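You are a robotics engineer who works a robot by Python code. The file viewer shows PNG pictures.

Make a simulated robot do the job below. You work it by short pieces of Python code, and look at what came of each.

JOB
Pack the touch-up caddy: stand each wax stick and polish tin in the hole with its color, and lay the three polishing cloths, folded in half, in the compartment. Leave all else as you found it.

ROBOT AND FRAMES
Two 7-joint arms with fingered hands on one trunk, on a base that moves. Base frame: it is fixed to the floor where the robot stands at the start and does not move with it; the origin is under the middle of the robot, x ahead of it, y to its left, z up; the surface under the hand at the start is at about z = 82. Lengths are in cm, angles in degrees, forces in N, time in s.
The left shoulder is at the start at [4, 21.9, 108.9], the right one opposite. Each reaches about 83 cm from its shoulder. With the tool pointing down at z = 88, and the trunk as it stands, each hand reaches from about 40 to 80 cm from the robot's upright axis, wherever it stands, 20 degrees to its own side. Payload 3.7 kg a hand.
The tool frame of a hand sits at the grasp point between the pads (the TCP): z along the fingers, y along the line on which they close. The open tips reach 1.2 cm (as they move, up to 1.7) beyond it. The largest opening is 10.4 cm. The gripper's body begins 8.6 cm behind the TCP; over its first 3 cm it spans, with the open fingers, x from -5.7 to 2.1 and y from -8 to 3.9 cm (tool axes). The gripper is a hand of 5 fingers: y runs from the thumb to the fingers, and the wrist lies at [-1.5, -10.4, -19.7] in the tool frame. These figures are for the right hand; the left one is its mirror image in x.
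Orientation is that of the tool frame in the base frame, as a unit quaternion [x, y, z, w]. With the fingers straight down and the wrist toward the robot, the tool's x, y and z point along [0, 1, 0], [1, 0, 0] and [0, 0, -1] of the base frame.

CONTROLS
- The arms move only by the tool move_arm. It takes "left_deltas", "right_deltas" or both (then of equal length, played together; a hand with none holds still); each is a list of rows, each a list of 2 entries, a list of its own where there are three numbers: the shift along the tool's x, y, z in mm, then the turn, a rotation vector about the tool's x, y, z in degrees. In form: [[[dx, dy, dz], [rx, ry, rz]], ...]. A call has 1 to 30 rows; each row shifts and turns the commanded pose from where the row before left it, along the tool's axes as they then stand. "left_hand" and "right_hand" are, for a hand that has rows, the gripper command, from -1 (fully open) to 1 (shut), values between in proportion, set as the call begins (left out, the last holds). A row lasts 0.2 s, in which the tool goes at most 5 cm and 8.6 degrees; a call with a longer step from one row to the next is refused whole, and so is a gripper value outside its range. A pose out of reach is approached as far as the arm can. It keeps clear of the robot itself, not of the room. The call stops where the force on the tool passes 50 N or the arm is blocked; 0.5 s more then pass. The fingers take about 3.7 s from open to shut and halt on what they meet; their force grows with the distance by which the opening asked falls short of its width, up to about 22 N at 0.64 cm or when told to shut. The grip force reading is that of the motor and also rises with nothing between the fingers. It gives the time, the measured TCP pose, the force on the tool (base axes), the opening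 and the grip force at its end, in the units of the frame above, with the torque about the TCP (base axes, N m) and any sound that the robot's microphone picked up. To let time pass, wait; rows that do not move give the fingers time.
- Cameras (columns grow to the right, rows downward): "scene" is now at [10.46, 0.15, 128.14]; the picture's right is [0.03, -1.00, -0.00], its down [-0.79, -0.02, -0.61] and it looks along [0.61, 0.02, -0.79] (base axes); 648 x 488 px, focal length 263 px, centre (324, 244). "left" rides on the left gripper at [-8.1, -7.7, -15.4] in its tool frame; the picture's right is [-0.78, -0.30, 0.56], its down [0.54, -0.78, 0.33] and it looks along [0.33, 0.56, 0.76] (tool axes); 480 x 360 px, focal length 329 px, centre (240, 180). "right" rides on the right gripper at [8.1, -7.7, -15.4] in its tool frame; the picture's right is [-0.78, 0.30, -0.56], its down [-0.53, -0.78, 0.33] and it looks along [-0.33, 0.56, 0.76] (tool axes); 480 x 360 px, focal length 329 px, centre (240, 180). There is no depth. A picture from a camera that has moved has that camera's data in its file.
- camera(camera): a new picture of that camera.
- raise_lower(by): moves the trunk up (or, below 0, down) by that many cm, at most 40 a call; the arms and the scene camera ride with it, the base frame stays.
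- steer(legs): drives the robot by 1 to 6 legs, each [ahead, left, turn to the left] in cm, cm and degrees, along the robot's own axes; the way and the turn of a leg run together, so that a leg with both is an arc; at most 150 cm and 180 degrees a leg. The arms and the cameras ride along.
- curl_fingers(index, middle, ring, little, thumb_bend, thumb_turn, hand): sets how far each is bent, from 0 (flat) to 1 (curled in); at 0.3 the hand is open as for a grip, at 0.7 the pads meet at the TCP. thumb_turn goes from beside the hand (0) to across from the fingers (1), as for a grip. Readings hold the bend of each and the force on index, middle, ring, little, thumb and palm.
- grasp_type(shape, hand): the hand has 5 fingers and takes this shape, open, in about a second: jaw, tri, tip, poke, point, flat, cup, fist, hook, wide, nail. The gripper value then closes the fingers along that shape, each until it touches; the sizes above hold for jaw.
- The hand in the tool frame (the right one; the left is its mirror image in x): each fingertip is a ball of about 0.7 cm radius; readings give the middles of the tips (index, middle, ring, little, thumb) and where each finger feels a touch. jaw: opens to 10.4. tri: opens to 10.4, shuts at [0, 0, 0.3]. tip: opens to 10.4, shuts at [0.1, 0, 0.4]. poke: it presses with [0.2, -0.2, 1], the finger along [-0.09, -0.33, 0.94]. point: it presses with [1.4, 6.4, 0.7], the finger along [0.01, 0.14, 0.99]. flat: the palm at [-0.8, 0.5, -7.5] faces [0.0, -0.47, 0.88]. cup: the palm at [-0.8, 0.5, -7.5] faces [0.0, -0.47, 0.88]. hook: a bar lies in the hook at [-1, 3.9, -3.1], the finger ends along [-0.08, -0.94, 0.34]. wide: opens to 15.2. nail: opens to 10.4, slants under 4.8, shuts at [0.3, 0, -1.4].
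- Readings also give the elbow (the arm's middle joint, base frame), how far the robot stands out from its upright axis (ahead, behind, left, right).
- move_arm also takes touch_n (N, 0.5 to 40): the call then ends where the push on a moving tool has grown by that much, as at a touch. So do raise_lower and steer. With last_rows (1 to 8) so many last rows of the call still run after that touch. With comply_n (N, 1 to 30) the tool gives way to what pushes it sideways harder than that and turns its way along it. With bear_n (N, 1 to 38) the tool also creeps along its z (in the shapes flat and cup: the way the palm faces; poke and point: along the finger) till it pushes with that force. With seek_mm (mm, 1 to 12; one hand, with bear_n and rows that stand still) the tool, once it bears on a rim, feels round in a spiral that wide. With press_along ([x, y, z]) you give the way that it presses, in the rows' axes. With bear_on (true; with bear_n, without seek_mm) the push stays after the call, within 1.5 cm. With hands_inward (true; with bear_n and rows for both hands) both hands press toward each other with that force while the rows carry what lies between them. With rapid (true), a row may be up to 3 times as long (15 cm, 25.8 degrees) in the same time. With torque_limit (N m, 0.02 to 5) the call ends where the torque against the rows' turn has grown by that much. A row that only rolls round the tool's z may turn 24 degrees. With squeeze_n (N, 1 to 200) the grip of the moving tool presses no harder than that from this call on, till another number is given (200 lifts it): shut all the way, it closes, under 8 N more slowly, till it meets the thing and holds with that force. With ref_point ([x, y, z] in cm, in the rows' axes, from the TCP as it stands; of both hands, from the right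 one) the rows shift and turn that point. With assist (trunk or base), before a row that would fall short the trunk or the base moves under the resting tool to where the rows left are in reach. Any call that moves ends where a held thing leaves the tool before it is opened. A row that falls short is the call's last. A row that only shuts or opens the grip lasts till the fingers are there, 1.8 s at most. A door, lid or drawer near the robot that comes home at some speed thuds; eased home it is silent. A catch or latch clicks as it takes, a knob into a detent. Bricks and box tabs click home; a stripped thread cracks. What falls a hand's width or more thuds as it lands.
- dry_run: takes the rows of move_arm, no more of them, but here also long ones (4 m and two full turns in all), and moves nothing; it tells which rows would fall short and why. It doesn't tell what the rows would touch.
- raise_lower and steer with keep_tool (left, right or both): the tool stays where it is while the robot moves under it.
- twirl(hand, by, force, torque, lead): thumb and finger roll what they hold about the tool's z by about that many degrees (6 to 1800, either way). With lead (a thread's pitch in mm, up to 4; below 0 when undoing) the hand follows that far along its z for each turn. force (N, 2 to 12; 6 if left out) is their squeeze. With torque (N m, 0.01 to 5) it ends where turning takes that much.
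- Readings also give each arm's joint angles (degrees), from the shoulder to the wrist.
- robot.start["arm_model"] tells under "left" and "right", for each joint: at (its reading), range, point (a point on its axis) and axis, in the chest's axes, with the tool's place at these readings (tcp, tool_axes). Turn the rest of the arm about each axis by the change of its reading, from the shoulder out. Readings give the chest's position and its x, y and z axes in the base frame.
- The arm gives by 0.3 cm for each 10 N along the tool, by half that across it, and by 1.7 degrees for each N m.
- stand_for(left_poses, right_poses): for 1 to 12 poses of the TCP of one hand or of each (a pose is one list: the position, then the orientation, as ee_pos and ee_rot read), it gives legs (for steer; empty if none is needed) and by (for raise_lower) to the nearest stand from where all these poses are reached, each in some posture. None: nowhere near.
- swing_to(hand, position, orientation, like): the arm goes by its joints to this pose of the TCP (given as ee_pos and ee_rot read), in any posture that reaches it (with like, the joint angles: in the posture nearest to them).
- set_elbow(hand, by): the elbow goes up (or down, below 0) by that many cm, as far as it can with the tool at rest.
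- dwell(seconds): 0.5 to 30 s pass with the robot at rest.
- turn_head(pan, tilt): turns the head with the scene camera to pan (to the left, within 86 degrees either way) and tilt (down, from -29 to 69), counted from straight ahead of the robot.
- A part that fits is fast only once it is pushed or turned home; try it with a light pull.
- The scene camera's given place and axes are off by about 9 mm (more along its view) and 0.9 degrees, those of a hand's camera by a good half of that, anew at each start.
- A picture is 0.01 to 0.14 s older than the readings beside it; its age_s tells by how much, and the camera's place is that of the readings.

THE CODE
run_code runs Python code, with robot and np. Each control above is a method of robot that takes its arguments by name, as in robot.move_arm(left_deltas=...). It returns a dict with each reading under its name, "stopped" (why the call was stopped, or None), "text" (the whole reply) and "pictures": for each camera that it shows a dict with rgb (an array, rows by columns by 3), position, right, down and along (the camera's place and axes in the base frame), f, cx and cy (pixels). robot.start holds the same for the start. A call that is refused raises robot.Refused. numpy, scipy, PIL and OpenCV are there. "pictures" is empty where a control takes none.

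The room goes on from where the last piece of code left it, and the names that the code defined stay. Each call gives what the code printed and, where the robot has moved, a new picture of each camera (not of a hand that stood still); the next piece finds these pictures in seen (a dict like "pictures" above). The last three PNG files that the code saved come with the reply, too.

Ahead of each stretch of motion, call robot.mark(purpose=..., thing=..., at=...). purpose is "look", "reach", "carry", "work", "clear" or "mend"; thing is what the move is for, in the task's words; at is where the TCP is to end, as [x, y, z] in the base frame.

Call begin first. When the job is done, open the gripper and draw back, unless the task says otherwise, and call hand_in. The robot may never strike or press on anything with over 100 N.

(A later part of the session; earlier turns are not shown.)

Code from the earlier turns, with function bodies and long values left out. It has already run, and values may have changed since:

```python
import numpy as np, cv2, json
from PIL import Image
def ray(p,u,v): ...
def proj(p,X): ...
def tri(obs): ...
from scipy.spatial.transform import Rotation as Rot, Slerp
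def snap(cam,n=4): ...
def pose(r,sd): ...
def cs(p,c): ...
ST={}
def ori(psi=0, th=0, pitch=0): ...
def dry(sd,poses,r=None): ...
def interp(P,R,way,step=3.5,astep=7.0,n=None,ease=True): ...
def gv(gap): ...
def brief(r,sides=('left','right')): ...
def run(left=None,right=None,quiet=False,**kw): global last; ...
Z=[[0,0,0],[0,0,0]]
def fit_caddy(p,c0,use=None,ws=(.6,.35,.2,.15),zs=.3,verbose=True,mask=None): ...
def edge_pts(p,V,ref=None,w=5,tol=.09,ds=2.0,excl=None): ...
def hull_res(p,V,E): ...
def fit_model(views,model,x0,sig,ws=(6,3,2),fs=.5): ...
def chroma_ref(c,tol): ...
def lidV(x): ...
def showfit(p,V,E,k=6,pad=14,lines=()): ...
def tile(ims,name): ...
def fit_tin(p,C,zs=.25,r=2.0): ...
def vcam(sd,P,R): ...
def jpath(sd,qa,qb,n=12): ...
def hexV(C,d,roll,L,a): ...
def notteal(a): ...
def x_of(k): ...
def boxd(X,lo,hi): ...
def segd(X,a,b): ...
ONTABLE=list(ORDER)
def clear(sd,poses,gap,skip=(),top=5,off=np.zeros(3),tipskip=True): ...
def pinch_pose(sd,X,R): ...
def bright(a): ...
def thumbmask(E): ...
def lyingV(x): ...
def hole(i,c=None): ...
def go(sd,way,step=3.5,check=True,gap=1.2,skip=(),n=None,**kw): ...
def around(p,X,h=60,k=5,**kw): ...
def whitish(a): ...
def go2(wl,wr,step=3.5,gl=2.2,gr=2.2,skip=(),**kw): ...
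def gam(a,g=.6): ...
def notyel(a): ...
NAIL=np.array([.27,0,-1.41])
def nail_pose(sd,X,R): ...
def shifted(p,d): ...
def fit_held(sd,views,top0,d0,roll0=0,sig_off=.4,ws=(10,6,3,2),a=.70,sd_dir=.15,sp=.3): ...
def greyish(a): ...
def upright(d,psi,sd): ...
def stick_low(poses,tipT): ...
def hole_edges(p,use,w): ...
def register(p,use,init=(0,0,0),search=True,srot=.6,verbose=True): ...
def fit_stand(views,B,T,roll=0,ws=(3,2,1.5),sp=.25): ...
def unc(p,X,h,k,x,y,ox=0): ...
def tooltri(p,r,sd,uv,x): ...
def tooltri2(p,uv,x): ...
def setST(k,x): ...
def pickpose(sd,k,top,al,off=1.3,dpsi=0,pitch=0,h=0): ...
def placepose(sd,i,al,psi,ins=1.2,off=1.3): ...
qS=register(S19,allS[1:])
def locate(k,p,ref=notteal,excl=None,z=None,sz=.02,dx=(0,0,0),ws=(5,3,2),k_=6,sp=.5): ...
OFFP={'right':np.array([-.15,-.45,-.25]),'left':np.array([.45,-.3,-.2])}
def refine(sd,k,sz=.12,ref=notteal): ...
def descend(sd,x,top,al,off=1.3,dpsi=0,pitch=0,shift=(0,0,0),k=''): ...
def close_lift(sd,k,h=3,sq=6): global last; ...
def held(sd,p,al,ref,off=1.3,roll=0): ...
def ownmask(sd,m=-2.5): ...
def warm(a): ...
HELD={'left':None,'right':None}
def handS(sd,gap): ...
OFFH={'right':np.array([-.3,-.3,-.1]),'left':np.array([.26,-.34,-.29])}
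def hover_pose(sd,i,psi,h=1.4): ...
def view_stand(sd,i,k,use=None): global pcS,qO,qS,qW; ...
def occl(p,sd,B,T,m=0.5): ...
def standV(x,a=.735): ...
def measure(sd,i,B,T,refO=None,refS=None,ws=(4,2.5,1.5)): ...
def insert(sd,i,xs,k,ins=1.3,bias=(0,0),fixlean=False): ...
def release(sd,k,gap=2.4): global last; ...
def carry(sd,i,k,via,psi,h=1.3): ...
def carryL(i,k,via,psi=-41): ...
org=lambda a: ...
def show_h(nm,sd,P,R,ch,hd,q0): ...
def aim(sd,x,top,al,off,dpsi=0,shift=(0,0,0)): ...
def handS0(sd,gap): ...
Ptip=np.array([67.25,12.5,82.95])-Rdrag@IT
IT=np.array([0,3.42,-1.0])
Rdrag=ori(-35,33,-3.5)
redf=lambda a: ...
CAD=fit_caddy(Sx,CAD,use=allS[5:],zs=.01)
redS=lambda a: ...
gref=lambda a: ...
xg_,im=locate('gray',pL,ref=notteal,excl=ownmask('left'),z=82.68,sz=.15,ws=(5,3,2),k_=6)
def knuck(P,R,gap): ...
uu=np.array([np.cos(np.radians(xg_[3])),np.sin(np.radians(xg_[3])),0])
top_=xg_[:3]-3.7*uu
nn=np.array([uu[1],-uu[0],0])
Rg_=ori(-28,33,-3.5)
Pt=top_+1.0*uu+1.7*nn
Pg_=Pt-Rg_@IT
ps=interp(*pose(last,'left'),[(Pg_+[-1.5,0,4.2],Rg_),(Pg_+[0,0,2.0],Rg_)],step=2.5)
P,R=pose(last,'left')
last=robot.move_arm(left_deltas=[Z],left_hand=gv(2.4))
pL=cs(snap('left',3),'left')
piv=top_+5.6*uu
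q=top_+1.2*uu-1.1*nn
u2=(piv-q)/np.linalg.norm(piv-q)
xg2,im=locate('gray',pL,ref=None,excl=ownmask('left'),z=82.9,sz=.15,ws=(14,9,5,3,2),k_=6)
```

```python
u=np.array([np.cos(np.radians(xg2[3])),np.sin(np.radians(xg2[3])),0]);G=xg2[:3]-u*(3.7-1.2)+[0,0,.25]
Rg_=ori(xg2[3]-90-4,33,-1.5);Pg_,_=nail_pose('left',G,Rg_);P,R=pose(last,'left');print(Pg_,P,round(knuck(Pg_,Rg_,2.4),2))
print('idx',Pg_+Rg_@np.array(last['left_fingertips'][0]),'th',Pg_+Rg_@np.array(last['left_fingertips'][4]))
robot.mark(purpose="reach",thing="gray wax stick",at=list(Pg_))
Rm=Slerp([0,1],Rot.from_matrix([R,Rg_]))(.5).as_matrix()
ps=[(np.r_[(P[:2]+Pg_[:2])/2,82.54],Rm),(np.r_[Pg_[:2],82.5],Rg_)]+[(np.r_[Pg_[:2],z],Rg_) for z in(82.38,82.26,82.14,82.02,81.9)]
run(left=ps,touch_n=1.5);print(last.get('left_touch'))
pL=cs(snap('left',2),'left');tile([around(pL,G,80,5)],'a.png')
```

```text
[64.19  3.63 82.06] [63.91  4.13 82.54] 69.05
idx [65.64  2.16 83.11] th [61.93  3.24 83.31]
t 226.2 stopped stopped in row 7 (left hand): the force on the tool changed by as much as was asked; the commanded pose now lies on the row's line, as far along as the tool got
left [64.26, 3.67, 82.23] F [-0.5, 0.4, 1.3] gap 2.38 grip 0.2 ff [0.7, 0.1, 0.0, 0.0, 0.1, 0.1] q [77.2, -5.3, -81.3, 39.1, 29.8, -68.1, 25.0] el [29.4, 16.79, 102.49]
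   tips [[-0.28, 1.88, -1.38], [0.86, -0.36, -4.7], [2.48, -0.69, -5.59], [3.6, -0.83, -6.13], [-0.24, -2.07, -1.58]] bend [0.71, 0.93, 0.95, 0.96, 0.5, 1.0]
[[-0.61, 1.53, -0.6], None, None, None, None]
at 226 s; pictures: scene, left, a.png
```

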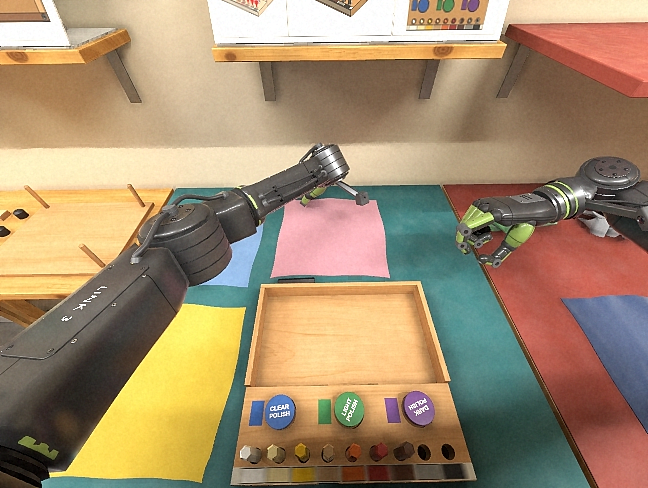

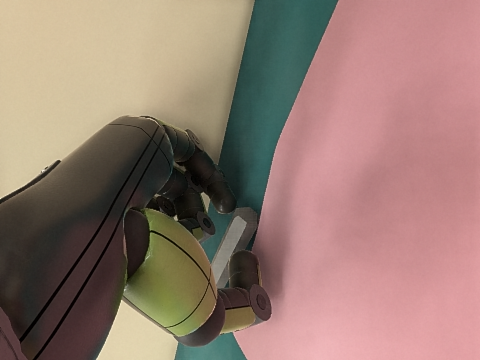

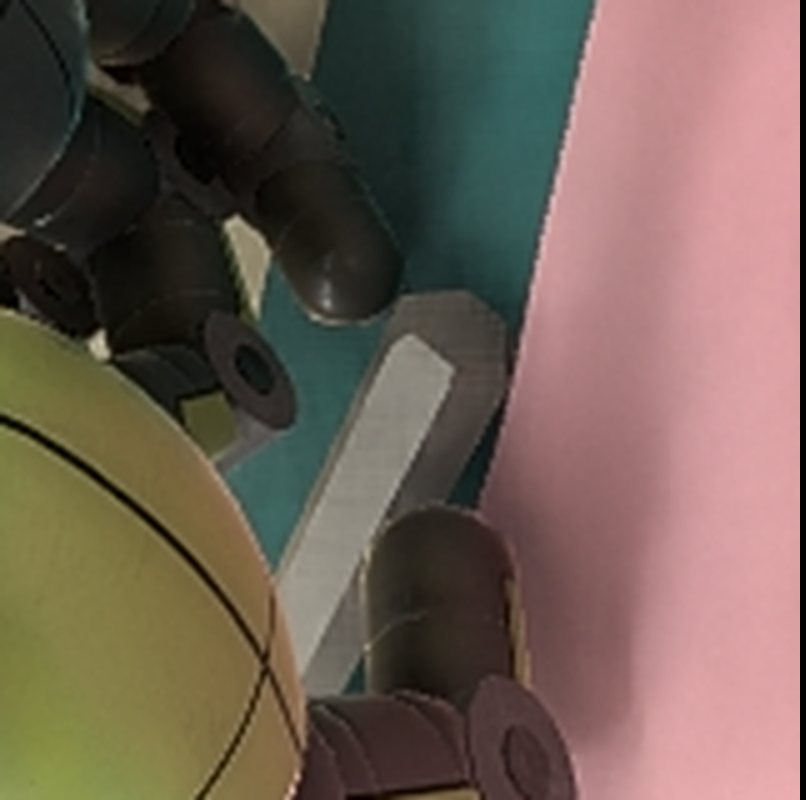

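```python
global last
last=robot.move_arm(left_deltas=[Z],left_hand=1,squeeze_n=6);brief(last,['left']);print(last.get('left_touch'))
p=cs(snap('left',1),'left');P,R=pose(last,'left');a1=around(p,P+R@[0,0,-1.4],70,5)
if .6<last['left_finger_gap']<1.6:
    robot.mark(purpose="carry",thing="gray wax stick",at=list(P+[-1,0,3]))
    run(left=[(P+[-x_,0,z],R) for x_,z in((0,.6),(.2,1.4),(.5,2.2),(1,3))]);print(last.get('left_touch'));ONTABLE.remove('gray')
    pHL=cs(snap('left',3),'left');P,R=pose(last,'left');tile([a1,around(pHL,P+R@[0,0,-1.4],70,5)],'a.png')
else: tile([a1],'a.png')
```

```text
t 227.7 stopped None
left [64.22, 3.62, 82.26] F [0.1, -0.8, 1.7] gap 0.92 grip 2.7 ff [4.2, 0.0, 0.0, 0.0, 3.5, 0.0] q [77.2, -5.3, -81.2, 39.3, 29.8, -68.2, 25.0] el [29.41, 16.9, 102.51]
   tips [[-0.26, 1.07, -1.34], [0.84, -0.38, -5.17], [2.48, -0.76, -5.96], [3.62, -0.69, -6.58], [-0.32, -1.39, -1.53]] bend [0.74, 0.96, 0.98, 0.99, 0.5, 1.0]
[[-0.55, 0.56, -1.14], None, None, None, [-0.21, -0.95, -1.0]]
t 228.9 stopped None
left [63.22, 3.72, 85.19] F [0.1, -0.1, -0.2] gap 0.9 grip 3.3 ff [2.8, 0.0, 0.0, 0.0, 3.1, 0.1] q [80.6, -1.8, -83.9, 47.5, 33.8, -73.0, 27.2] el [30.0, 18.8, 104.19]
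   tips [[-0.26, 1.07, -1.34], [0.86, -0.24, -5.32], [2.49, -0.67, -6.15], [3.65, -0.71, -6.71], [-0.14, -1.39, -1.56]] bend [0.74, 0.97, 0.99, 1.0, 0.5, 1.0]
[[-0.43, 0.65, -1.24], None, None, None, [-0.21, -0.87, -1.0]]
at 229 s; pictures: scene, left, a.png
```

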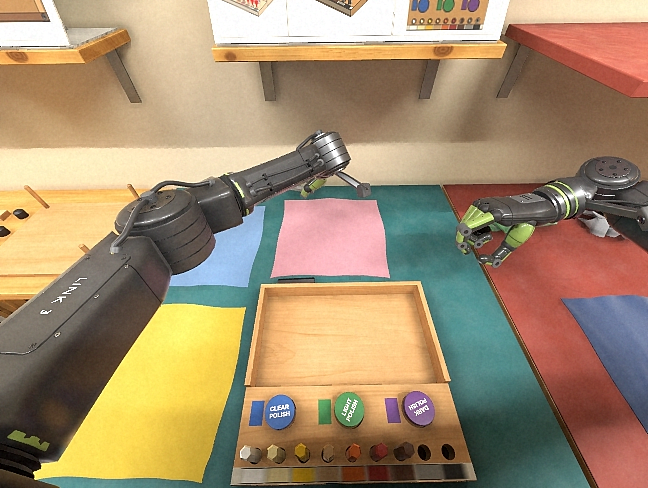

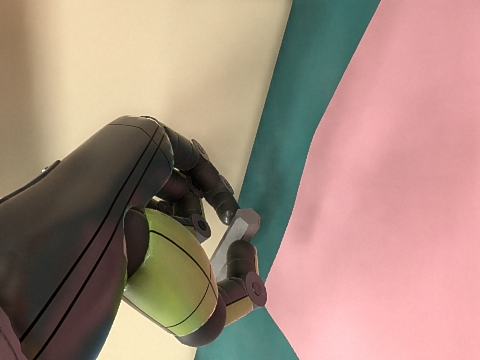

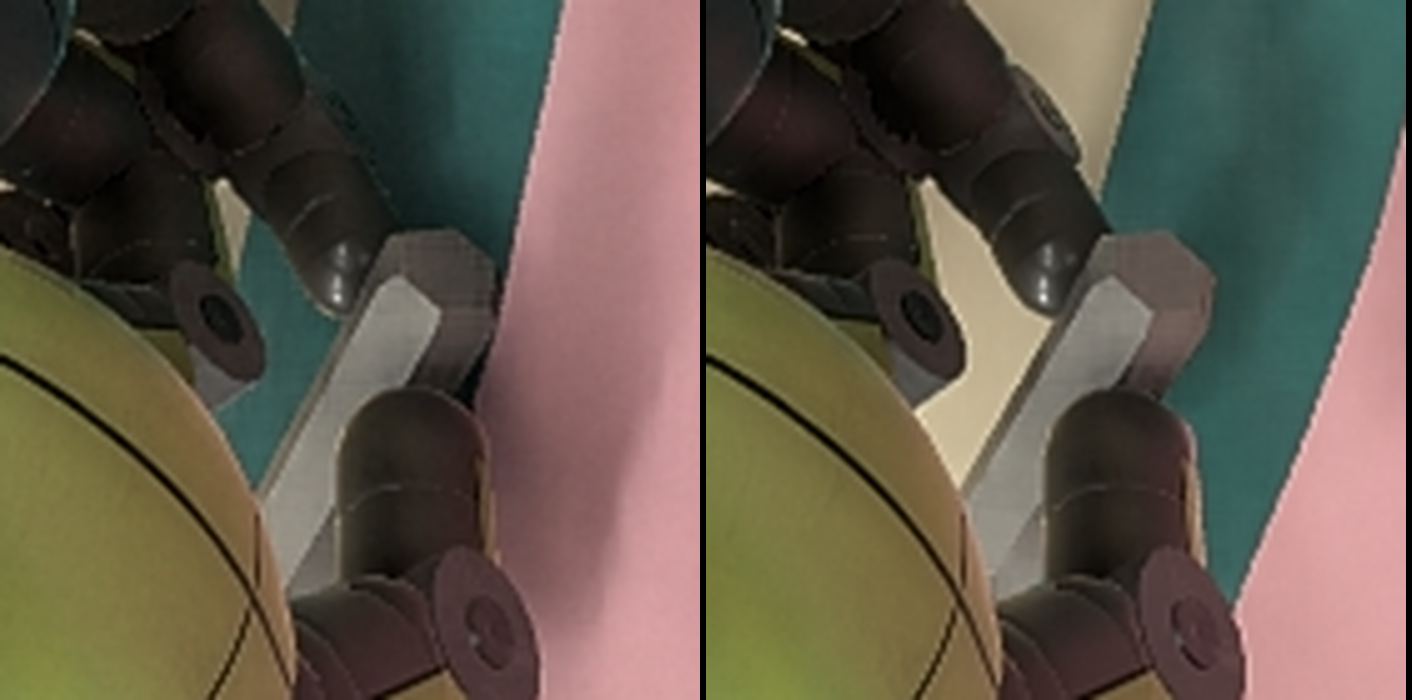

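```python
t,d,ro,ims=held('left',pHL,33,None,1.2);HELD['left']=(t,d);tile(ims,'b.png')
P,R=pose(last,'left')
robot.mark(purpose="carry",thing="gray wax stick",at=[40,4,93])
go('left',[(P+[-3,0,3.5],R),(np.array([50,4,93.]),ori(-28,15,0))],gap=1.0)
last=robot.steer(legs=[[-10,0,0]]);brief(last);print(last['robot x, y, heading'],last['chest position'])
pHL=cs(snap('left',3),'left');t,d,ro,ims=held('left',pHL,33,None,1.2);tile(ims,'a.png')
pS=cs(snap('scene',4),'scene');CADn=fit_caddy(pS,CAD,use=['s7','s8'],zs=.01);print(CAD,CADn)
```

```text
top [-1.54 -0.12 -1.83] dir [ 0.82 -0.    0.57] alpha 34.7 side -0.1 roll -2 offs [] [(59, 0.1)]
6 rows; every row is in reach [('wall', (2.13, 0, 6)), ('table', (4.42, 0, 86)), ('shelf', (6.05, 2, 74))]
t 230.6 stopped None
left [49.89, 4.05, 92.98] F [0.1, -0.1, -0.1] gap 0.84 grip 2.7 ff [4.3, 0.1, 0.0, 0.1, 4.8, 0.0] q [80.4, 22.7, -71.4, 97.9, 47.4, -86.6, 36.3] el [28.51, 32.2, 104.8]
   tips [[-0.26, 1.07, -1.34], [0.89, -0.36, -5.75], [2.49, -0.35, -6.39], [3.72, -0.58, -7.03], [-0.27, -1.44, -1.38]] bend [0.74, 1.0, 1.0, 1.0, 0.5, 1.0]
t 232.3 stopped None
left [40.26, 3.86, 92.95] F [-0.3, 0.2, 0.1] gap 0.81 grip 3.1 ff [4.0, 0.1, 0.0, 0.0, 4.7, 0.0] q [80.4, 22.6, -71.5, 97.6, 47.5, -86.6, 36.2] el [18.9, 32.1, 104.8]
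   tips [[-0.26, 1.07, -1.34], [0.88, -0.34, -5.29], [2.5, -0.59, -6.09], [3.54, -0.69, -6.69], [-0.27, -1.44, -1.38]] bend [0.74, 0.97, 0.99, 1.0, 0.5, 1.0]
right [22.56, -24.78, 93.51] F [0.2, 0.4, -0.7] gap 2.35 grip 0.0 ff [0.0, 0.0, 0.1, 0.0, 0.0, 0.0] q [57.3, 66.9, -56.5, 89.0, 148.3, -85.9, -63.0] el [0.91, -50.6, 102.52]
   tips [[0.21, 1.87, -1.39], [-0.77, -0.39, -4.73], [-2.47, -0.72, -5.57], [-3.62, -0.74, -6.26], [0.16, -1.9, -1.56]] bend [0.72, 0.93, 0.95, 0.96, 0.5, 1.0]
[-15.02, -0.25, -0.4] [-14.87, -0.22, 109.08]
top [-1.55 -0.11 -1.76] dir [0.82 0.   0.57] alpha 35.0 side 0.2 roll 0 offs [] [(63, 0.46)]
caddy [ 8.42 -3.97 84.94 -0.02] dr -0.001 med 0.012 {'s7': 36, 's8': 36}
[ 8.44 -3.84 84.94  0.12] [ 8.42 -3.97 84.94 -0.02]
at 232 s; pictures: scene, right, left, b.png, a.png
```

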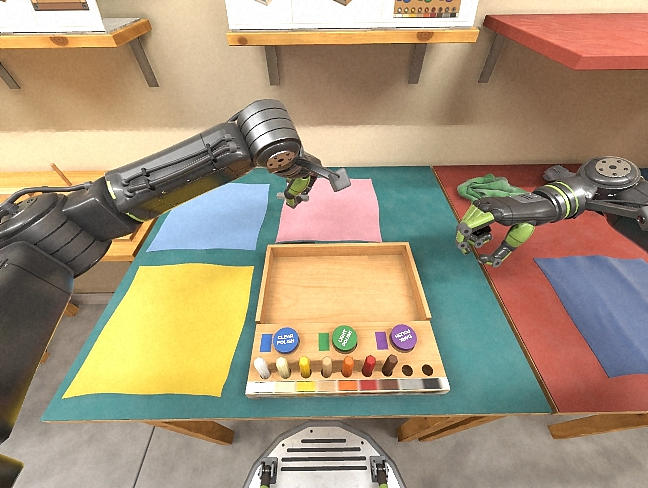

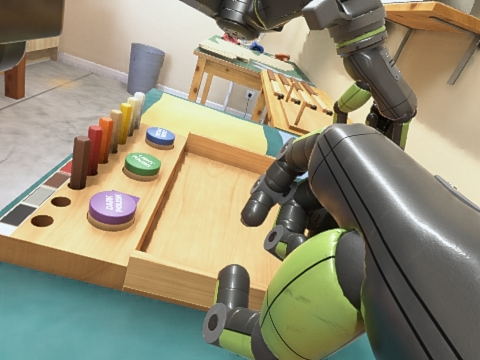

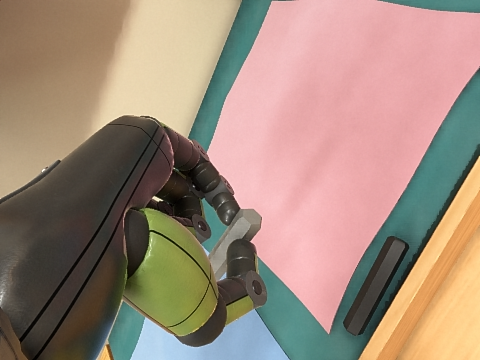

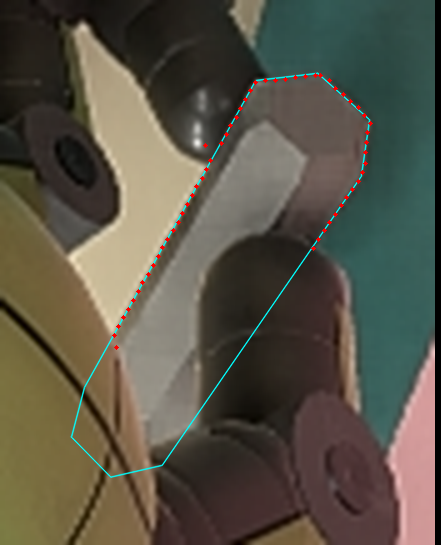

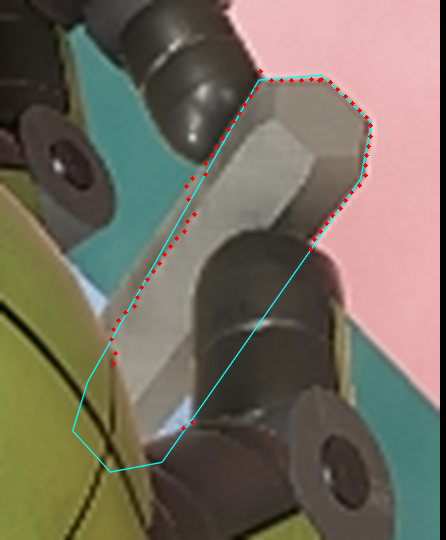

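```python
gr2=lambda a:(a[...,0]>a[...,1]*.95)&(a[...,0]<a[...,1]*1.22)&(a[...,2]<a[...,1]*1.02)&(a[...,1]>85)
ims_=[]
for al in(22,28,42):
    t,d,ro,ims=held('left',pHL,al,gr2,1.2);ims_+=ims
tile(ims_,'a.png');print(last.get('left_touch'))
```

```text
top [-1.54 -0.04 -1.62] dir [ 0.88 -0.04  0.47] alpha 27.9 side -2.3 roll -1 offs [] [(54, 0.25)]
top [-1.56 -0.09 -1.69] dir [ 0.87 -0.01  0.5 ] alpha 29.8 side -0.8 roll -3 offs [] [(56, 0.25)]
top [-1.6  -0.19 -1.85] dir [0.83 0.05 0.56] alpha 34.0 side 2.8 roll -1 offs [] [(55, 0.29)]
[[-0.35, 0.6, -1.21], None, None, None, [-0.2, -0.93, -1.09]]
at 232 s; pictures: a.png
```

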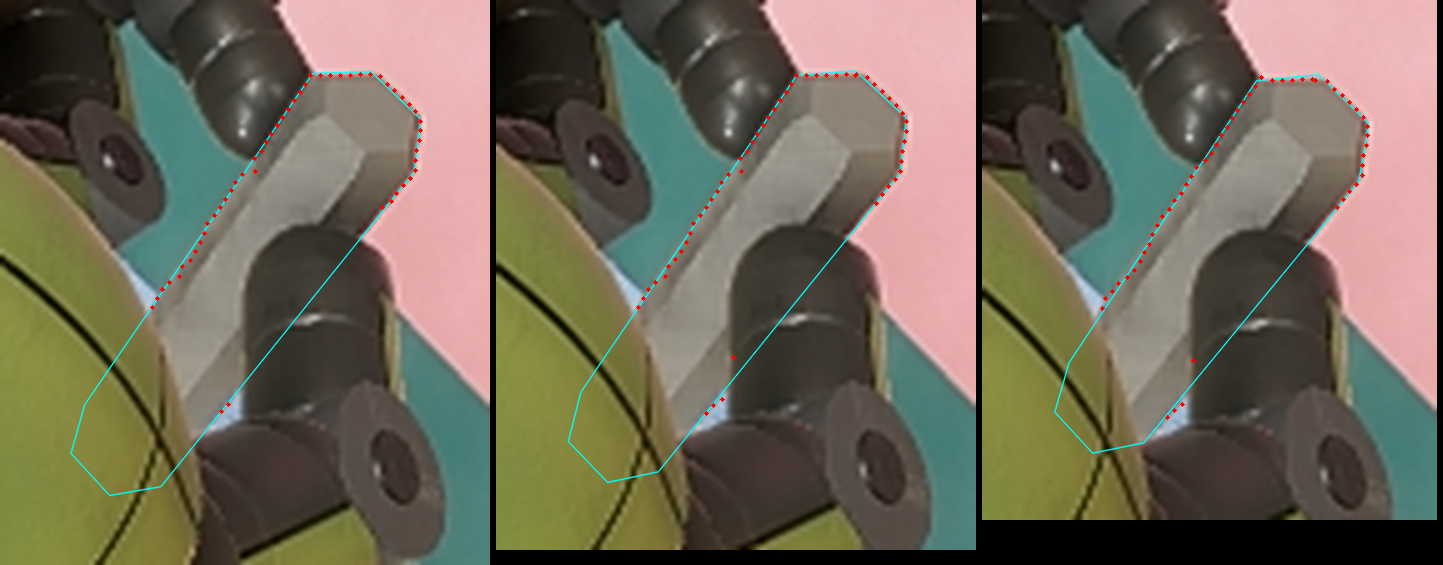

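```python
t,d,ro,ims=held('left',pHL,28,gr2,1.2);HELD['left']=(t,d);P,R=pose(last,'left')
p2_=cs(snap('left',3),'left');pR=cs(snap('right',3),'right');pS=cs(snap('scene',4),'scene')
ln=[[P+R@t-OFFP['left'],P+R@(t+7.4*d)-OFFP['left']]];c=np.mean(ln[0],0)
tile([around(p2_,P+R@[0,0,-1.4],60,4),around(pR,c,50,6,lines=ln),around(pS,c,30,10,lines=ln)],'a.png')
```

```text
top [-1.56 -0.09 -1.69] dir [ 0.87 -0.01  0.5 ] alpha 29.8 side -0.8 roll -3 offs [] [(56, 0.25)]
at 232 s; pictures: a.png
```

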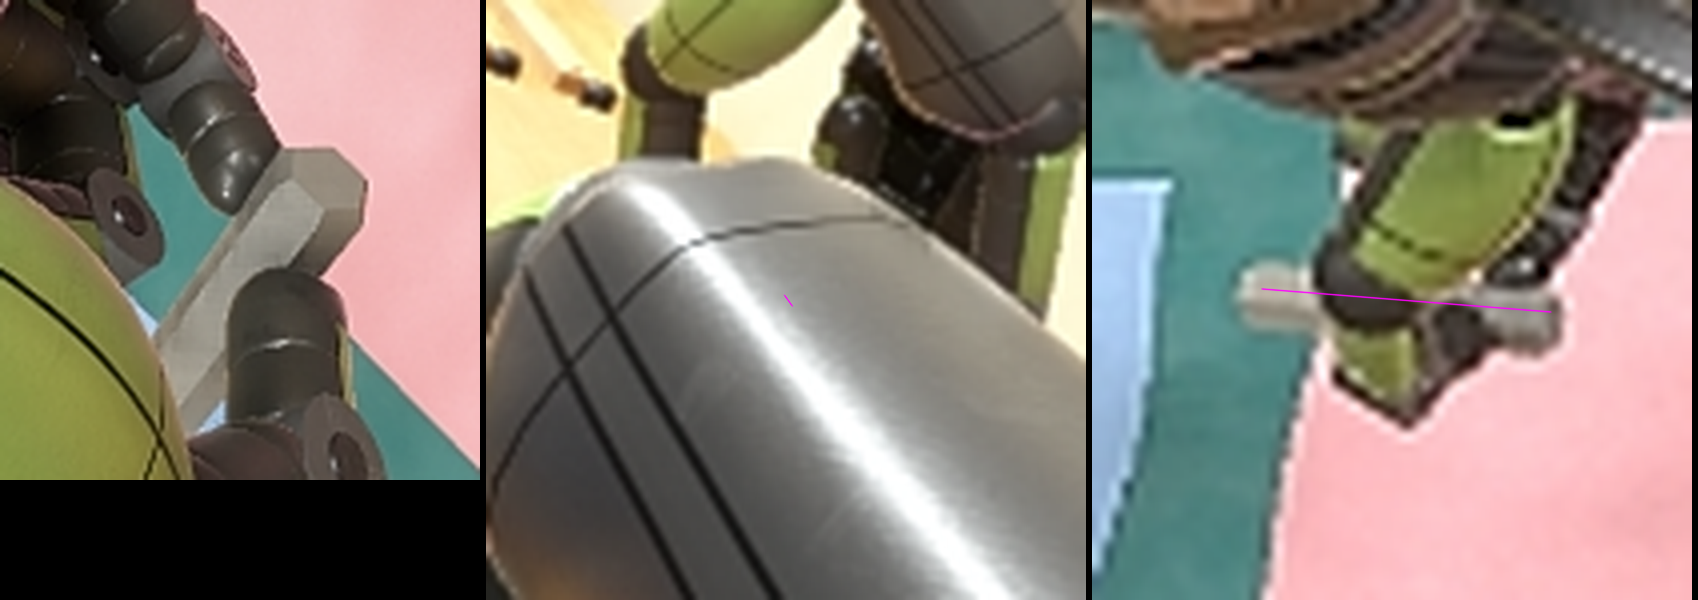

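```python
CAD=CADn;P,R=pose(last,'left');psi=-42
Pp,Rp=hover_pose('left',7,psi,1.3)
via=[(np.array([25,-6,95.]),Slerp([0,1],Rot.from_matrix([R,Rp]))(.55).as_matrix())]
way=via+[(Pp+[3.5,.5,2.2],upright(d,psi-3,'left')@Rot.from_euler('y',7,degrees=True).as_matrix()),(Pp+[.3,0,.9],Rp),(Pp,Rp)]
ps=interp(P,R,way);dd=dry('left',ps);print(len(ps),dd['text'][:400]);cl=clear('left',ps,1.0,(),4,off=OFFH['left']);print(cl)
SL,SR=handS('left',1),handS('right',2.3);p2,R2=pose(last,'right')
hh=min((np.linalg.norm((p+SL[:,:3]@R_.T)[:,None]-(p2+SR[:,:3]@R2.T)[None],axis=2)-SL[:,3,None]-SR[None,:,3]).min() for p,R_ in ps);print('hands',hh)
hs=HELD['left'];HELD['left']=None;print(clear('left',[(Pp-[0,0,2.3],Rp)],1.0,(),4,off=OFFH['left']));HELD['left']=hs
if dd['text'].startswith('every') and cl[0][1][0]>.8 and hh>2:
    carryL(7,'gray',via,psi);B,T=view_stand('left',7,'gray',use=['s7','s8'])
```

```text
14 every row is in reach
left fingertips at the last pose, as now bent (base frame): [[9.8, -14.4, 91.9], [11.5, -10.5, 92.8], [12.2, -9.2, 91.8], [12.9, -8.3, 91.2], [8.0, -12.6, 92.0]]
[('up_brown', (1.19, 13, 41)), ('block', (1.22, 13, 86)), ('tinpurple', (1.83, 12, 86)), ('up_red', (2.17, 13, 17))]
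hands 8.261340654494932
[('up_brown', (-0.24, 0, 13)), ('up_red', (-0.06, 0, 19)), ('tinpurple', (1.01, 0, 48)), ('up_orange', (1.45, 0, 21))]
14 rows; every row is in reach [('block', (0.72, 13, 86)), ('up_brown', (1.02, 13, 13)), ('tinpurple', (1.25, 12, 86))]
t 236.2 stopped stopped in row 14 (left hand): the arm was blocked (forearm on something outside); the commanded pose is now the measured one
left [11.56, -13.97, 93.65] F [-0.2, 0.1, -0.1] gap 0.81 grip 3.5 ff [4.0, 0.0, 0.0, 0.0, 4.5, 0.1] q [48.3, 21.0, -59.7, 126.3, 65.1, -57.3, 62.2] el [12.4, 31.4, 89.8]
   tips [[-0.26, 1.07, -1.34], [0.88, -0.34, -5.29], [2.5, -0.59, -6.09], [3.54, -0.69, -6.69], [-0.27, -1.44, -1.38]] bend [0.74, 0.97, 0.99, 1.0, 0.5, 1.0]
reg [ 0.43  0.57 -0.07 -0.25 -0.07 -0.22 -0.08] {'s7': 32, 's8': 32} med px 0.1
reg [ 0.03 -0.02 -0.06 -0.   -0.01  0.15 -0.06] {'s7': 32, 's8': 31} med px 0.09
pred foot [ 12.12 -12.43  89.05] hole [  8.41 -13.19  84.94]
at 236 s; hardest press of base, trunk or arm so far: 38 N; pictures: scene, left, a.png
```

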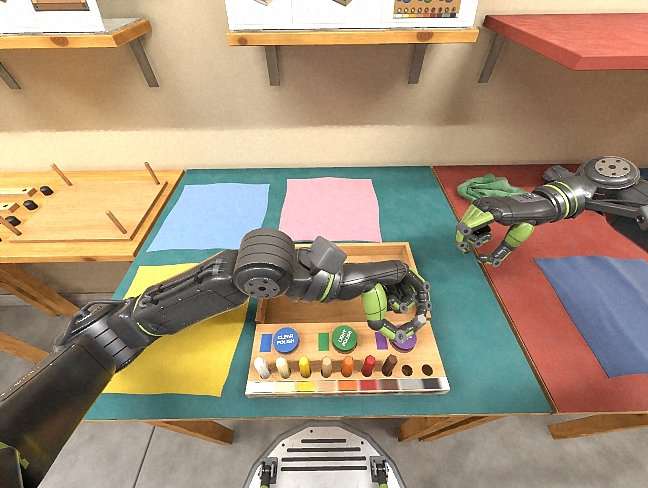

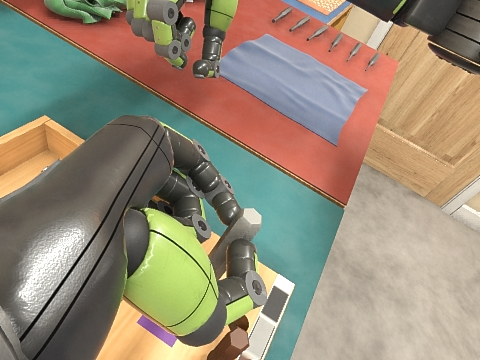

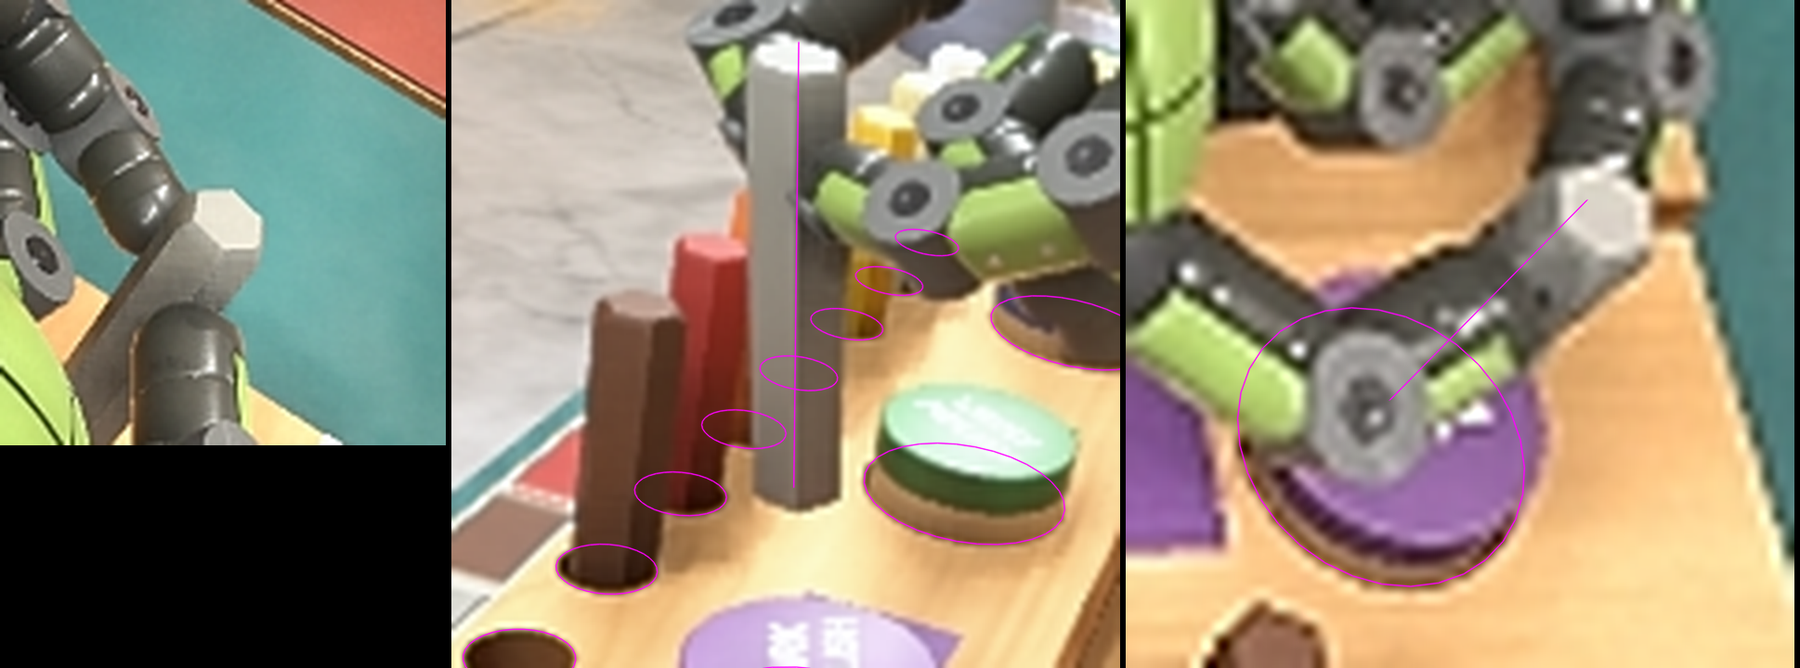

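```python
robot.mark(purpose="mend",thing="gray wax stick",at=list(pose(last,'left')[0]))
last=robot.set_elbow(hand='left',by=12);brief(last,['left']);print(last['text'][:300])
Pp,Rp=hover_pose('left',7,-42,1.3);P,R=pose(last,'left')
ps=interp(P,R,[(Pp+[.6,0,1.0],Rp),(Pp,Rp)],step=1.5);dd=dry('left',ps);print(dd['text'][:1200]);print(dd.keys())
```

```text
t 237.4 stopped None
left [11.6, -13.99, 93.69] F [-0.2, 0.0, -0.1] gap 0.81 grip 2.7 ff [4.0, 0.0, 0.1, 0.0, 4.5, 0.0] q [73.2, 28.3, -84.6, 126.4, 65.0, -34.0, 77.5] el [16.9, 34.89, 100.99]
   tips [[-0.26, 1.07, -1.34], [0.88, -0.34, -5.29], [2.5, -0.59, -6.09], [3.54, -0.69, -6.69], [-0.27, -1.44, -1.38]] bend [0.74, 0.97, 0.99, 1.0, 0.5, 1.0]
clock: 237.4
left_ee_pos: [11.6, -13.99, 93.69]
left_ee_rot: [0.823, 0.344, -0.41, 0.191]
left_contact_force: [-0.2, 0.0, -0.1]
left_ft_torque: [0.0, 0.0, 0.03]
left_finger_gap: 0.81
left_finger_force: 2.7
left_shape: nail
left_bend: [0.74, 0.97, 0.99, 1.0, 0.5, 1.0]
left_finger forces: [4.0, 0.0, 0
every row is in reach
left fingertips at the last pose, as now bent (base frame): [[9.7, -14.3, 91.9], [11.4, -10.4, 92.8], [12.2, -9.1, 91.8], [12.8, -8.2, 91.1], [8.0, -12.5, 91.9]]
dict_keys(['stopped', 'text', 'every row is in reach', 'left fingertips at the last pose, as now bent (base frame)', 'pictures'])
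at 237 s; hardest press of base, trunk or arm so far: 38 N; pictures: scene
```

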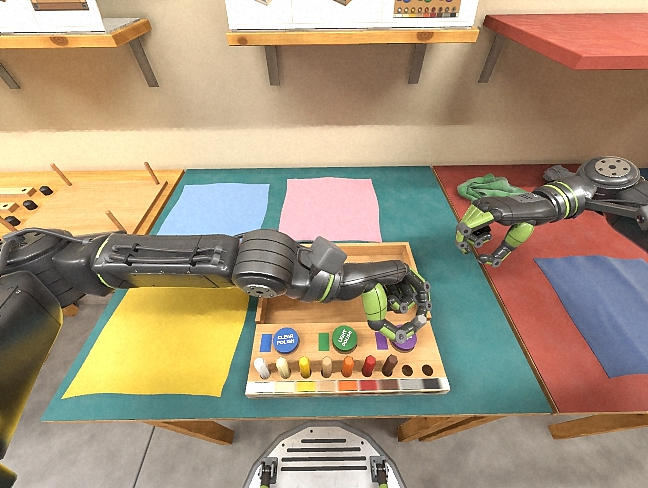

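```python
t,d=HELD['left']
for psi in(-30,-35,-38,-42,-46,-50,-55):
    for ex in(0,2.5):
        R_=upright(d,psi,'left')@Rot.from_euler('y',ex,degrees=True).as_matrix();P_=hole(7)+OFFH['left']+[0,0,-.85]-R_@(t+7.4*d)
        HELD['left']=None;print(psi,ex,clear('left',[(P_,R_)],1.0,(),3,off=OFFH['left']),clear('left',[(P_,R_)],2.2,(),2,off=OFFH['left']));HELD['left']=(t,d)
```

```text
-30 0 [('up_brown', (-0.49, 0, 30)), ('up_tan', (0.06, 0, 70)), ('up_red', (0.49, 0, 20))] [('up_brown', (-0.49, 0, 30)), ('up_tan', (0.06, 0, 70))]
-30 2.5 [('up_brown', (-0.51, 0, 30)), ('up_tan', (0.41, 0, 70)), ('up_red', (0.76, 0, 20))] [('up_brown', (-0.51, 0, 30)), ('up_tan', (0.41, 0, 70))]
-35 0 [('up_brown', (-0.24, 0, 30)), ('up_red', (0.33, 0, 19)), ('up_tan', (0.8, 0, 70))] [('up_brown', (-0.24, 0, 30)), ('up_red', (0.4, 0, 20))]
-35 2.5 [('up_brown', (-0.28, 0, 30)), ('up_red', (0.62, 0, 20)), ('up_tan', (1.01, 0, 70))] [('up_brown', (-0.28, 0, 30)), ('up_red', (0.63, 0, 20))]
-38 0 [('up_brown', (-0.09, 0, 30)), ('up_red', (0.2, 0, 19)), ('tinpurple', (1.32, 0, 48))] [('up_brown', (-0.09, 0, 30)), ('up_red', (0.25, 0, 19))]
-38 2.5 [('up_brown', (-0.15, 0, 30)), ('up_red', (0.48, 0, 19)), ('tinpurple', (1.43, 0, 48))] [('up_brown', (-0.15, 0, 30)), ('up_red', (0.53, 0, 19))]
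-42 0 [('up_brown', (-0.23, 0, 13)), ('up_red', (0.09, 0, 19)), ('tinpurple', (1.13, 0, 48))] [('up_brown', (0.01, 0, 13)), ('up_red', (0.1, 0, 19))]
-42 2.5 [('up_brown', (0.04, 0, 30)), ('up_red', (0.32, 0, 19)), ('tinpurple', (1.27, 0, 48))] [('up_brown', (0.04, 0, 30)), ('up_red', (0.34, 0, 19))]
-46 0 [('up_brown', (-0.42, 0, 13)), ('up_red', (0.07, 0, 19)), ('tinpurple', (0.98, 0, 48))] [('up_brown', (-0.2, 0, 13)), ('up_red', (0.06, 0, 19))]
-46 2.5 [('up_brown', (-0.14, 0, 13)), ('up_red', (0.24, 0, 19)), ('tinpurple', (1.16, 0, 48))] [('up_brown', (0.04, 0, 13)), ('up_red', (0.24, 0, 19))]
-50 0 [('up_brown', (-0.59, 0, 13)), ('up_red', (-0.0, 0, 17)), ('tinpurple', (0.88, 0, 48))] [('up_brown', (-0.41, 0, 13)), ('up_red', (-0.06, 0, 17))]
-50 2.5 [('up_brown', (-0.31, 0, 13)), ('up_red', (0.22, 0, 19)), ('tinpurple', (1.08, 0, 48))] [('up_brown', (-0.16, 0, 13)), ('up_red', (0.18, 0, 17))]
-55 0 [('up_brown', (-0.79, 0, 13)), ('up_red', (-0.04, 0, 17)), ('tinpurple', (0.81, 0, 48))] [('up_brown', (-0.68, 0, 13)), ('up_red', (-0.11, 0, 17))]
-55 2.5 [('up_brown', (-0.52, 0, 13)), ('up_red', (0.16, 0, 17)), ('tinpurple', (1.05, 0, 48))] [('up_brown', (-0.42, 0, 13)), ('up_red', (0.06, 0, 17))]
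at 237 s; hardest press of base, trunk or arm so far: 38 N; pictures: none, as the robot has not moved
```

```python
Rp=upright(d,-41,'left')@Rot.from_euler('y',1,degrees=True).as_matrix();Pp=hole(7)+OFFH['left']+[.05,0,1.3]-Rp@(t+7.4*d)
robot.mark(purpose="carry",thing="gray wax stick",at=list(Pp))
go('left',[(Pp+[.6,0,1.0],Rp),(Pp,Rp)],step=1.6,gap=1.0)
B,T=view_stand('left',7,'gray',use=['s7','s8'])
```

```text
4 rows; every row is in reach [('block', (0.72, 3, 86)), ('up_brown', (1.1, 3, 13)), ('tinpurple', (1.23, 1, 86))]
t 238.6 stopped None
left [8.26, -14.45, 90.96] F [-0.2, 0.0, 0.2] gap 0.81 grip 3.1 ff [3.4, 0.1, 0.1, 0.0, 3.8, 0.0] q [60.8, 28.2, -83.6, 130.6, 49.7, -35.0, 86.1] el [14.5, 34.91, 95.21]
   tips [[-0.26, 1.07, -1.34], [0.88, -0.34, -5.29], [2.5, -0.59, -6.09], [3.54, -0.69, -6.69], [-0.27, -1.44, -1.38]] bend [0.74, 0.97, 0.99, 1.0, 0.5, 1.0]
reg [ 0.41  0.58 -0.09 -0.27 -0.03 -0.21 -0.07] {'s7': 32, 's8': 32} med px 0.09
reg [ 0.01 -0.   -0.01  0.    0.    0.    0.02] {'s8': 32} med px 0.08
pred foot [  8.4  -13.2   86.26] hole [  8.41 -13.19  84.94]
at 239 s; hardest press of base, trunk or arm so far: 38 N; pictures: scene, left, a.png
```

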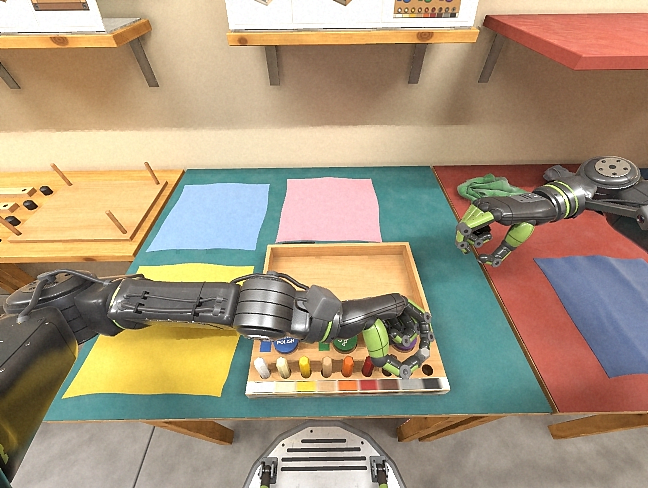

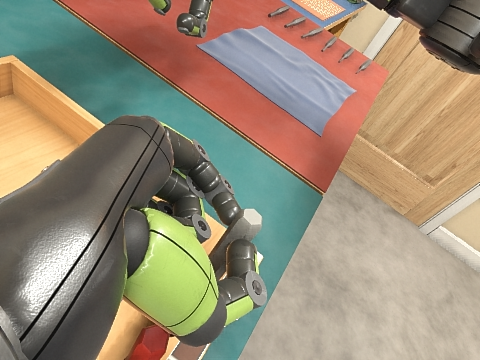

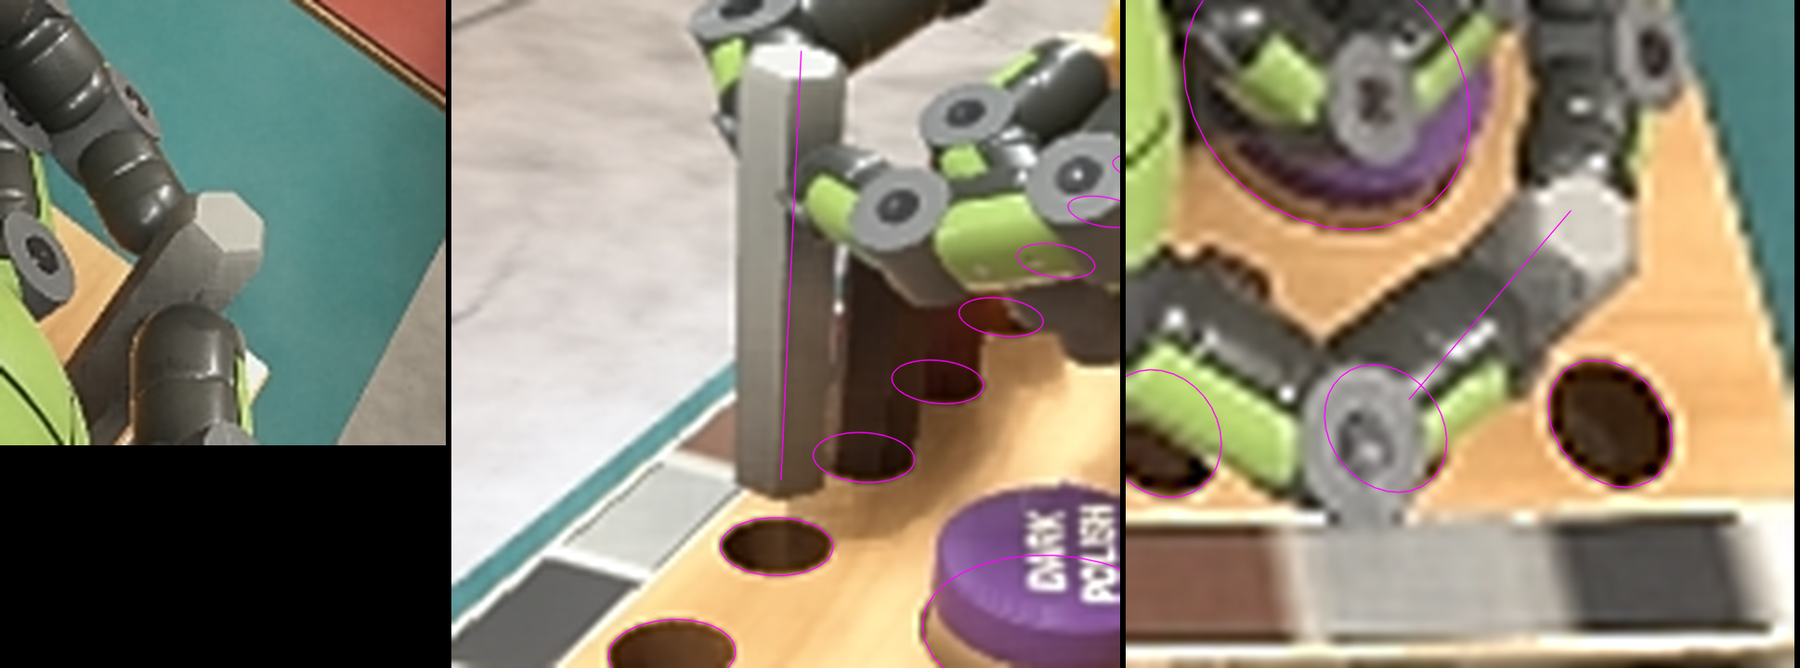

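```python
uS,vS=proj(qS,pcS).astype(int);uO,vO=proj(qO,pcS).astype(int)
tS=(uS-30+(1587-1126)/12-.5,vS-30+222/12-.5);tO=(uO-60+(795-451)/6-.5,vO-60+62/6-.5)
Tt,e=tri([(qS,*tS),(qO,*tO)]);print(Tt,e)
xs=measure('left',7,B+[0,0,-.05],Tt,None,None,ws=(3,2,1.5))
v=np.array([xs[3],xs[4],1]);v/=np.linalg.norm(v);print('fit top',xs[:3]+7.4*v)
```

```text
[  8.17 -13.23  93.54] [array([1.7, 2.3]), array([4.5, 0. ])]
foot [  8.32 -12.86  86.12] lean deg [-0.06 -4.56] roll 38 [(86, 0.15), (29, 0.67)]
to hole [ 0.1  -0.33 -1.17]
fit top [  8.31 -13.45  93.49]
at 239 s; hardest press of base, trunk or arm so far: 38 N; pictures: a.png
```

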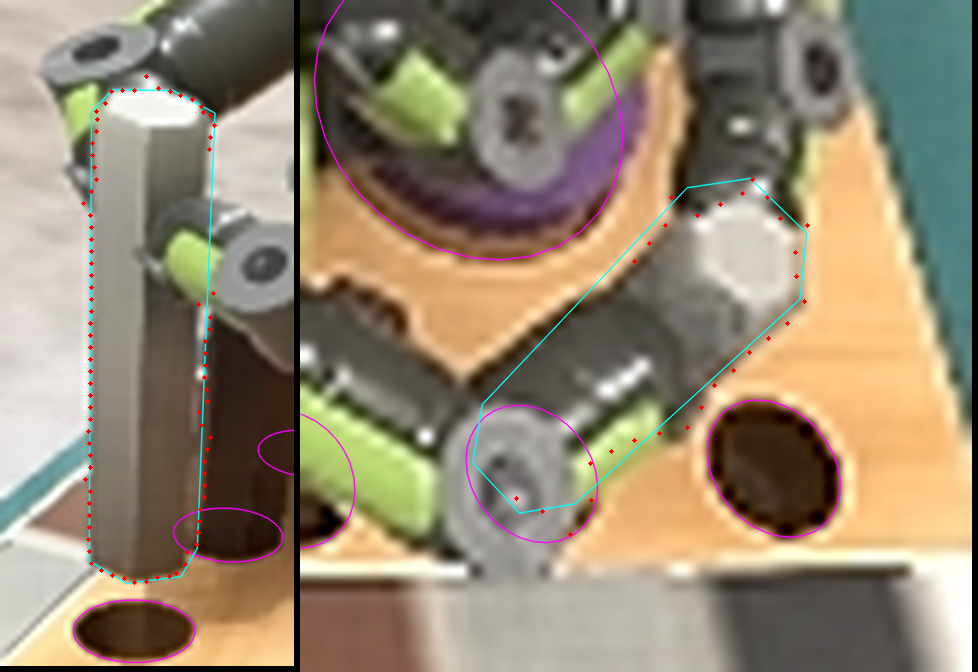

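```python
print(proj(qS,T),proj(qO,T),proj(qO,B))
uS,vS=proj(qS,T).astype(int);uO,vO=proj(qO,T).astype(int);uB,vB=proj(qO,B).astype(int)
a=np.array(Image.fromarray(qS['rgb'][vS-15:vS+15,uS-15:uS+15]).resize((600,600),Image.BICUBIC))
b=np.array(Image.fromarray(qO['rgb'][vO-15:vO+15,uO-15:uO+15]).resize((600,600),Image.BICUBIC))
c=np.array(Image.fromarray(qO['rgb'][vB-12:vB+18,uB-15:uB+15]).resize((600,600),Image.BICUBIC))
Image.fromarray(np.hstack([a,b,c])).save('a.png')
```

```text
[423.94 350.92] [ 64.78 113.15] [ 61.14 190.21]
at 239 s; hardest press of base, trunk or arm so far: 38 N; pictures: a.png
```

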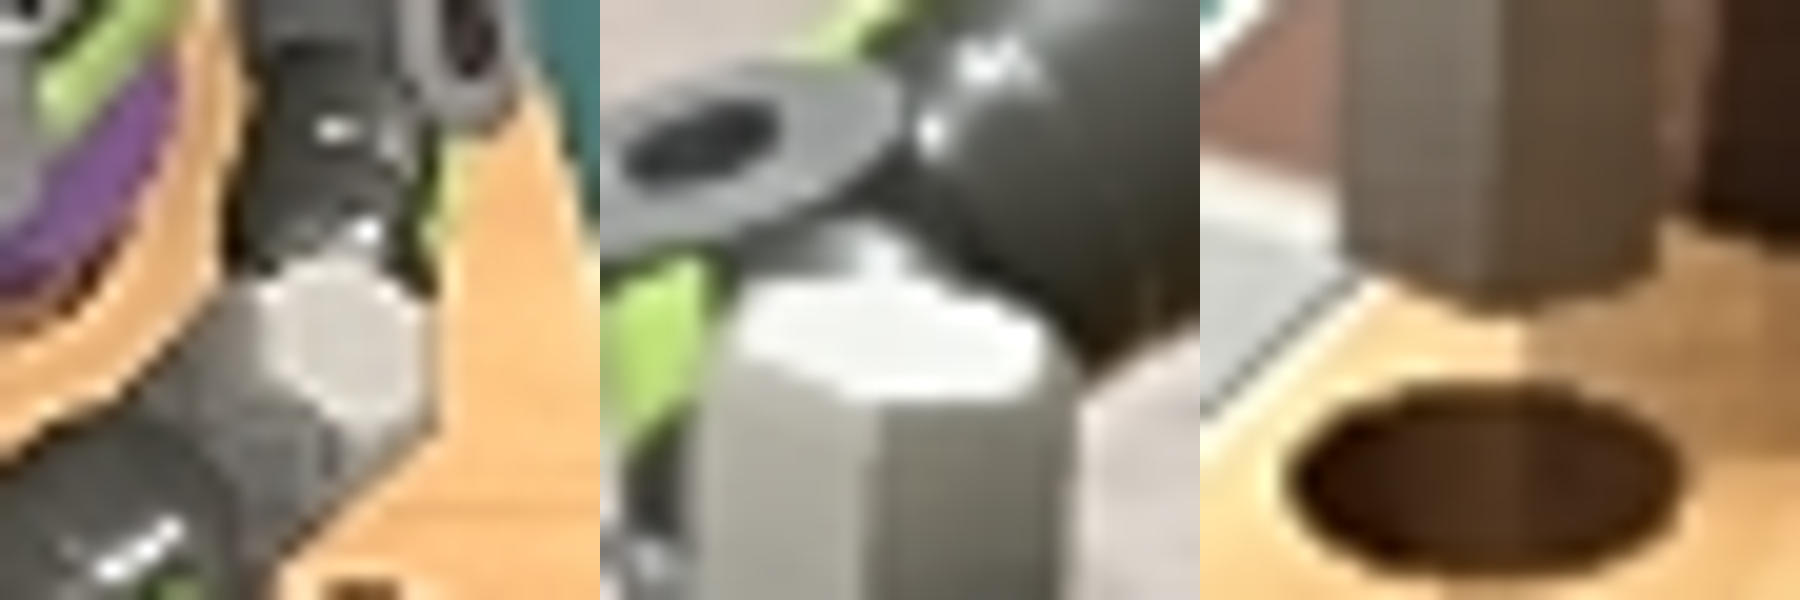

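```python
Tt,e=tri([(qS,uS-15+345/20-.5,vS-15+340/20-.5),(qO,uO-15+290/20-.5,vO-15+337/20-.5)]);print(Tt,e)
o,dv=ray(qO,uB-15+301/20-.5,vB-12+250/20-.5);dv=dv/np.linalg.norm(dv)
for L in(7.3,7.4,7.5):
    s_=np.linspace(20,45,5000);X=o+s_[:,None]*dv;i=np.argmin(abs(np.linalg.norm(X-Tt,axis=1)-L)+10*(np.linalg.norm(X[:,:2]-hole(7)[:2],axis=1)>1.2));print(L,X[i],np.linalg.norm(X[i]-Tt))
print(o,dv,hole(7),T,B)
# cross-check the length and method on the standing sticks: height of the brown's top is hidden, so use own-camera plane
P,R=pose(last,'left');pW=cs(snap('left',3),'left');t3,d3,ro,ims=held('left',pW,29,None,1.2);tile(ims,'a.png');print(P+R@t3,R@d3,qW['position'])
```

```text
[  8.24 -13.39  93.57] [array([0.1, 0.1]), array([0.2, 0. ])]
7.3 [  8.36 -13.22  86.28] 7.300545475650561
7.4 [  8.3  -13.09  86.18] 7.398800010769187
7.5 [  8.24 -12.96  86.09] 7.4996227960886275
[ 19.95 -38.59 105.02] [-0.34  0.76 -0.56] [  8.41 -13.19  84.94] [  8.3  -13.27  93.66] [  8.4  -13.2   86.26]
top [-1.52 -0.14 -1.71] dir [ 0.87 -0.01  0.49] alpha 29.6 side -0.5 roll -1 offs [] [(64, 0.24)]
[  8.58 -13.81  93.14] [ 0.02  0.01 -1.  ] [  8.36  -2.04 105.65]
at 239 s; hardest press of base, trunk or arm so far: 38 N; pictures: a.png
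```

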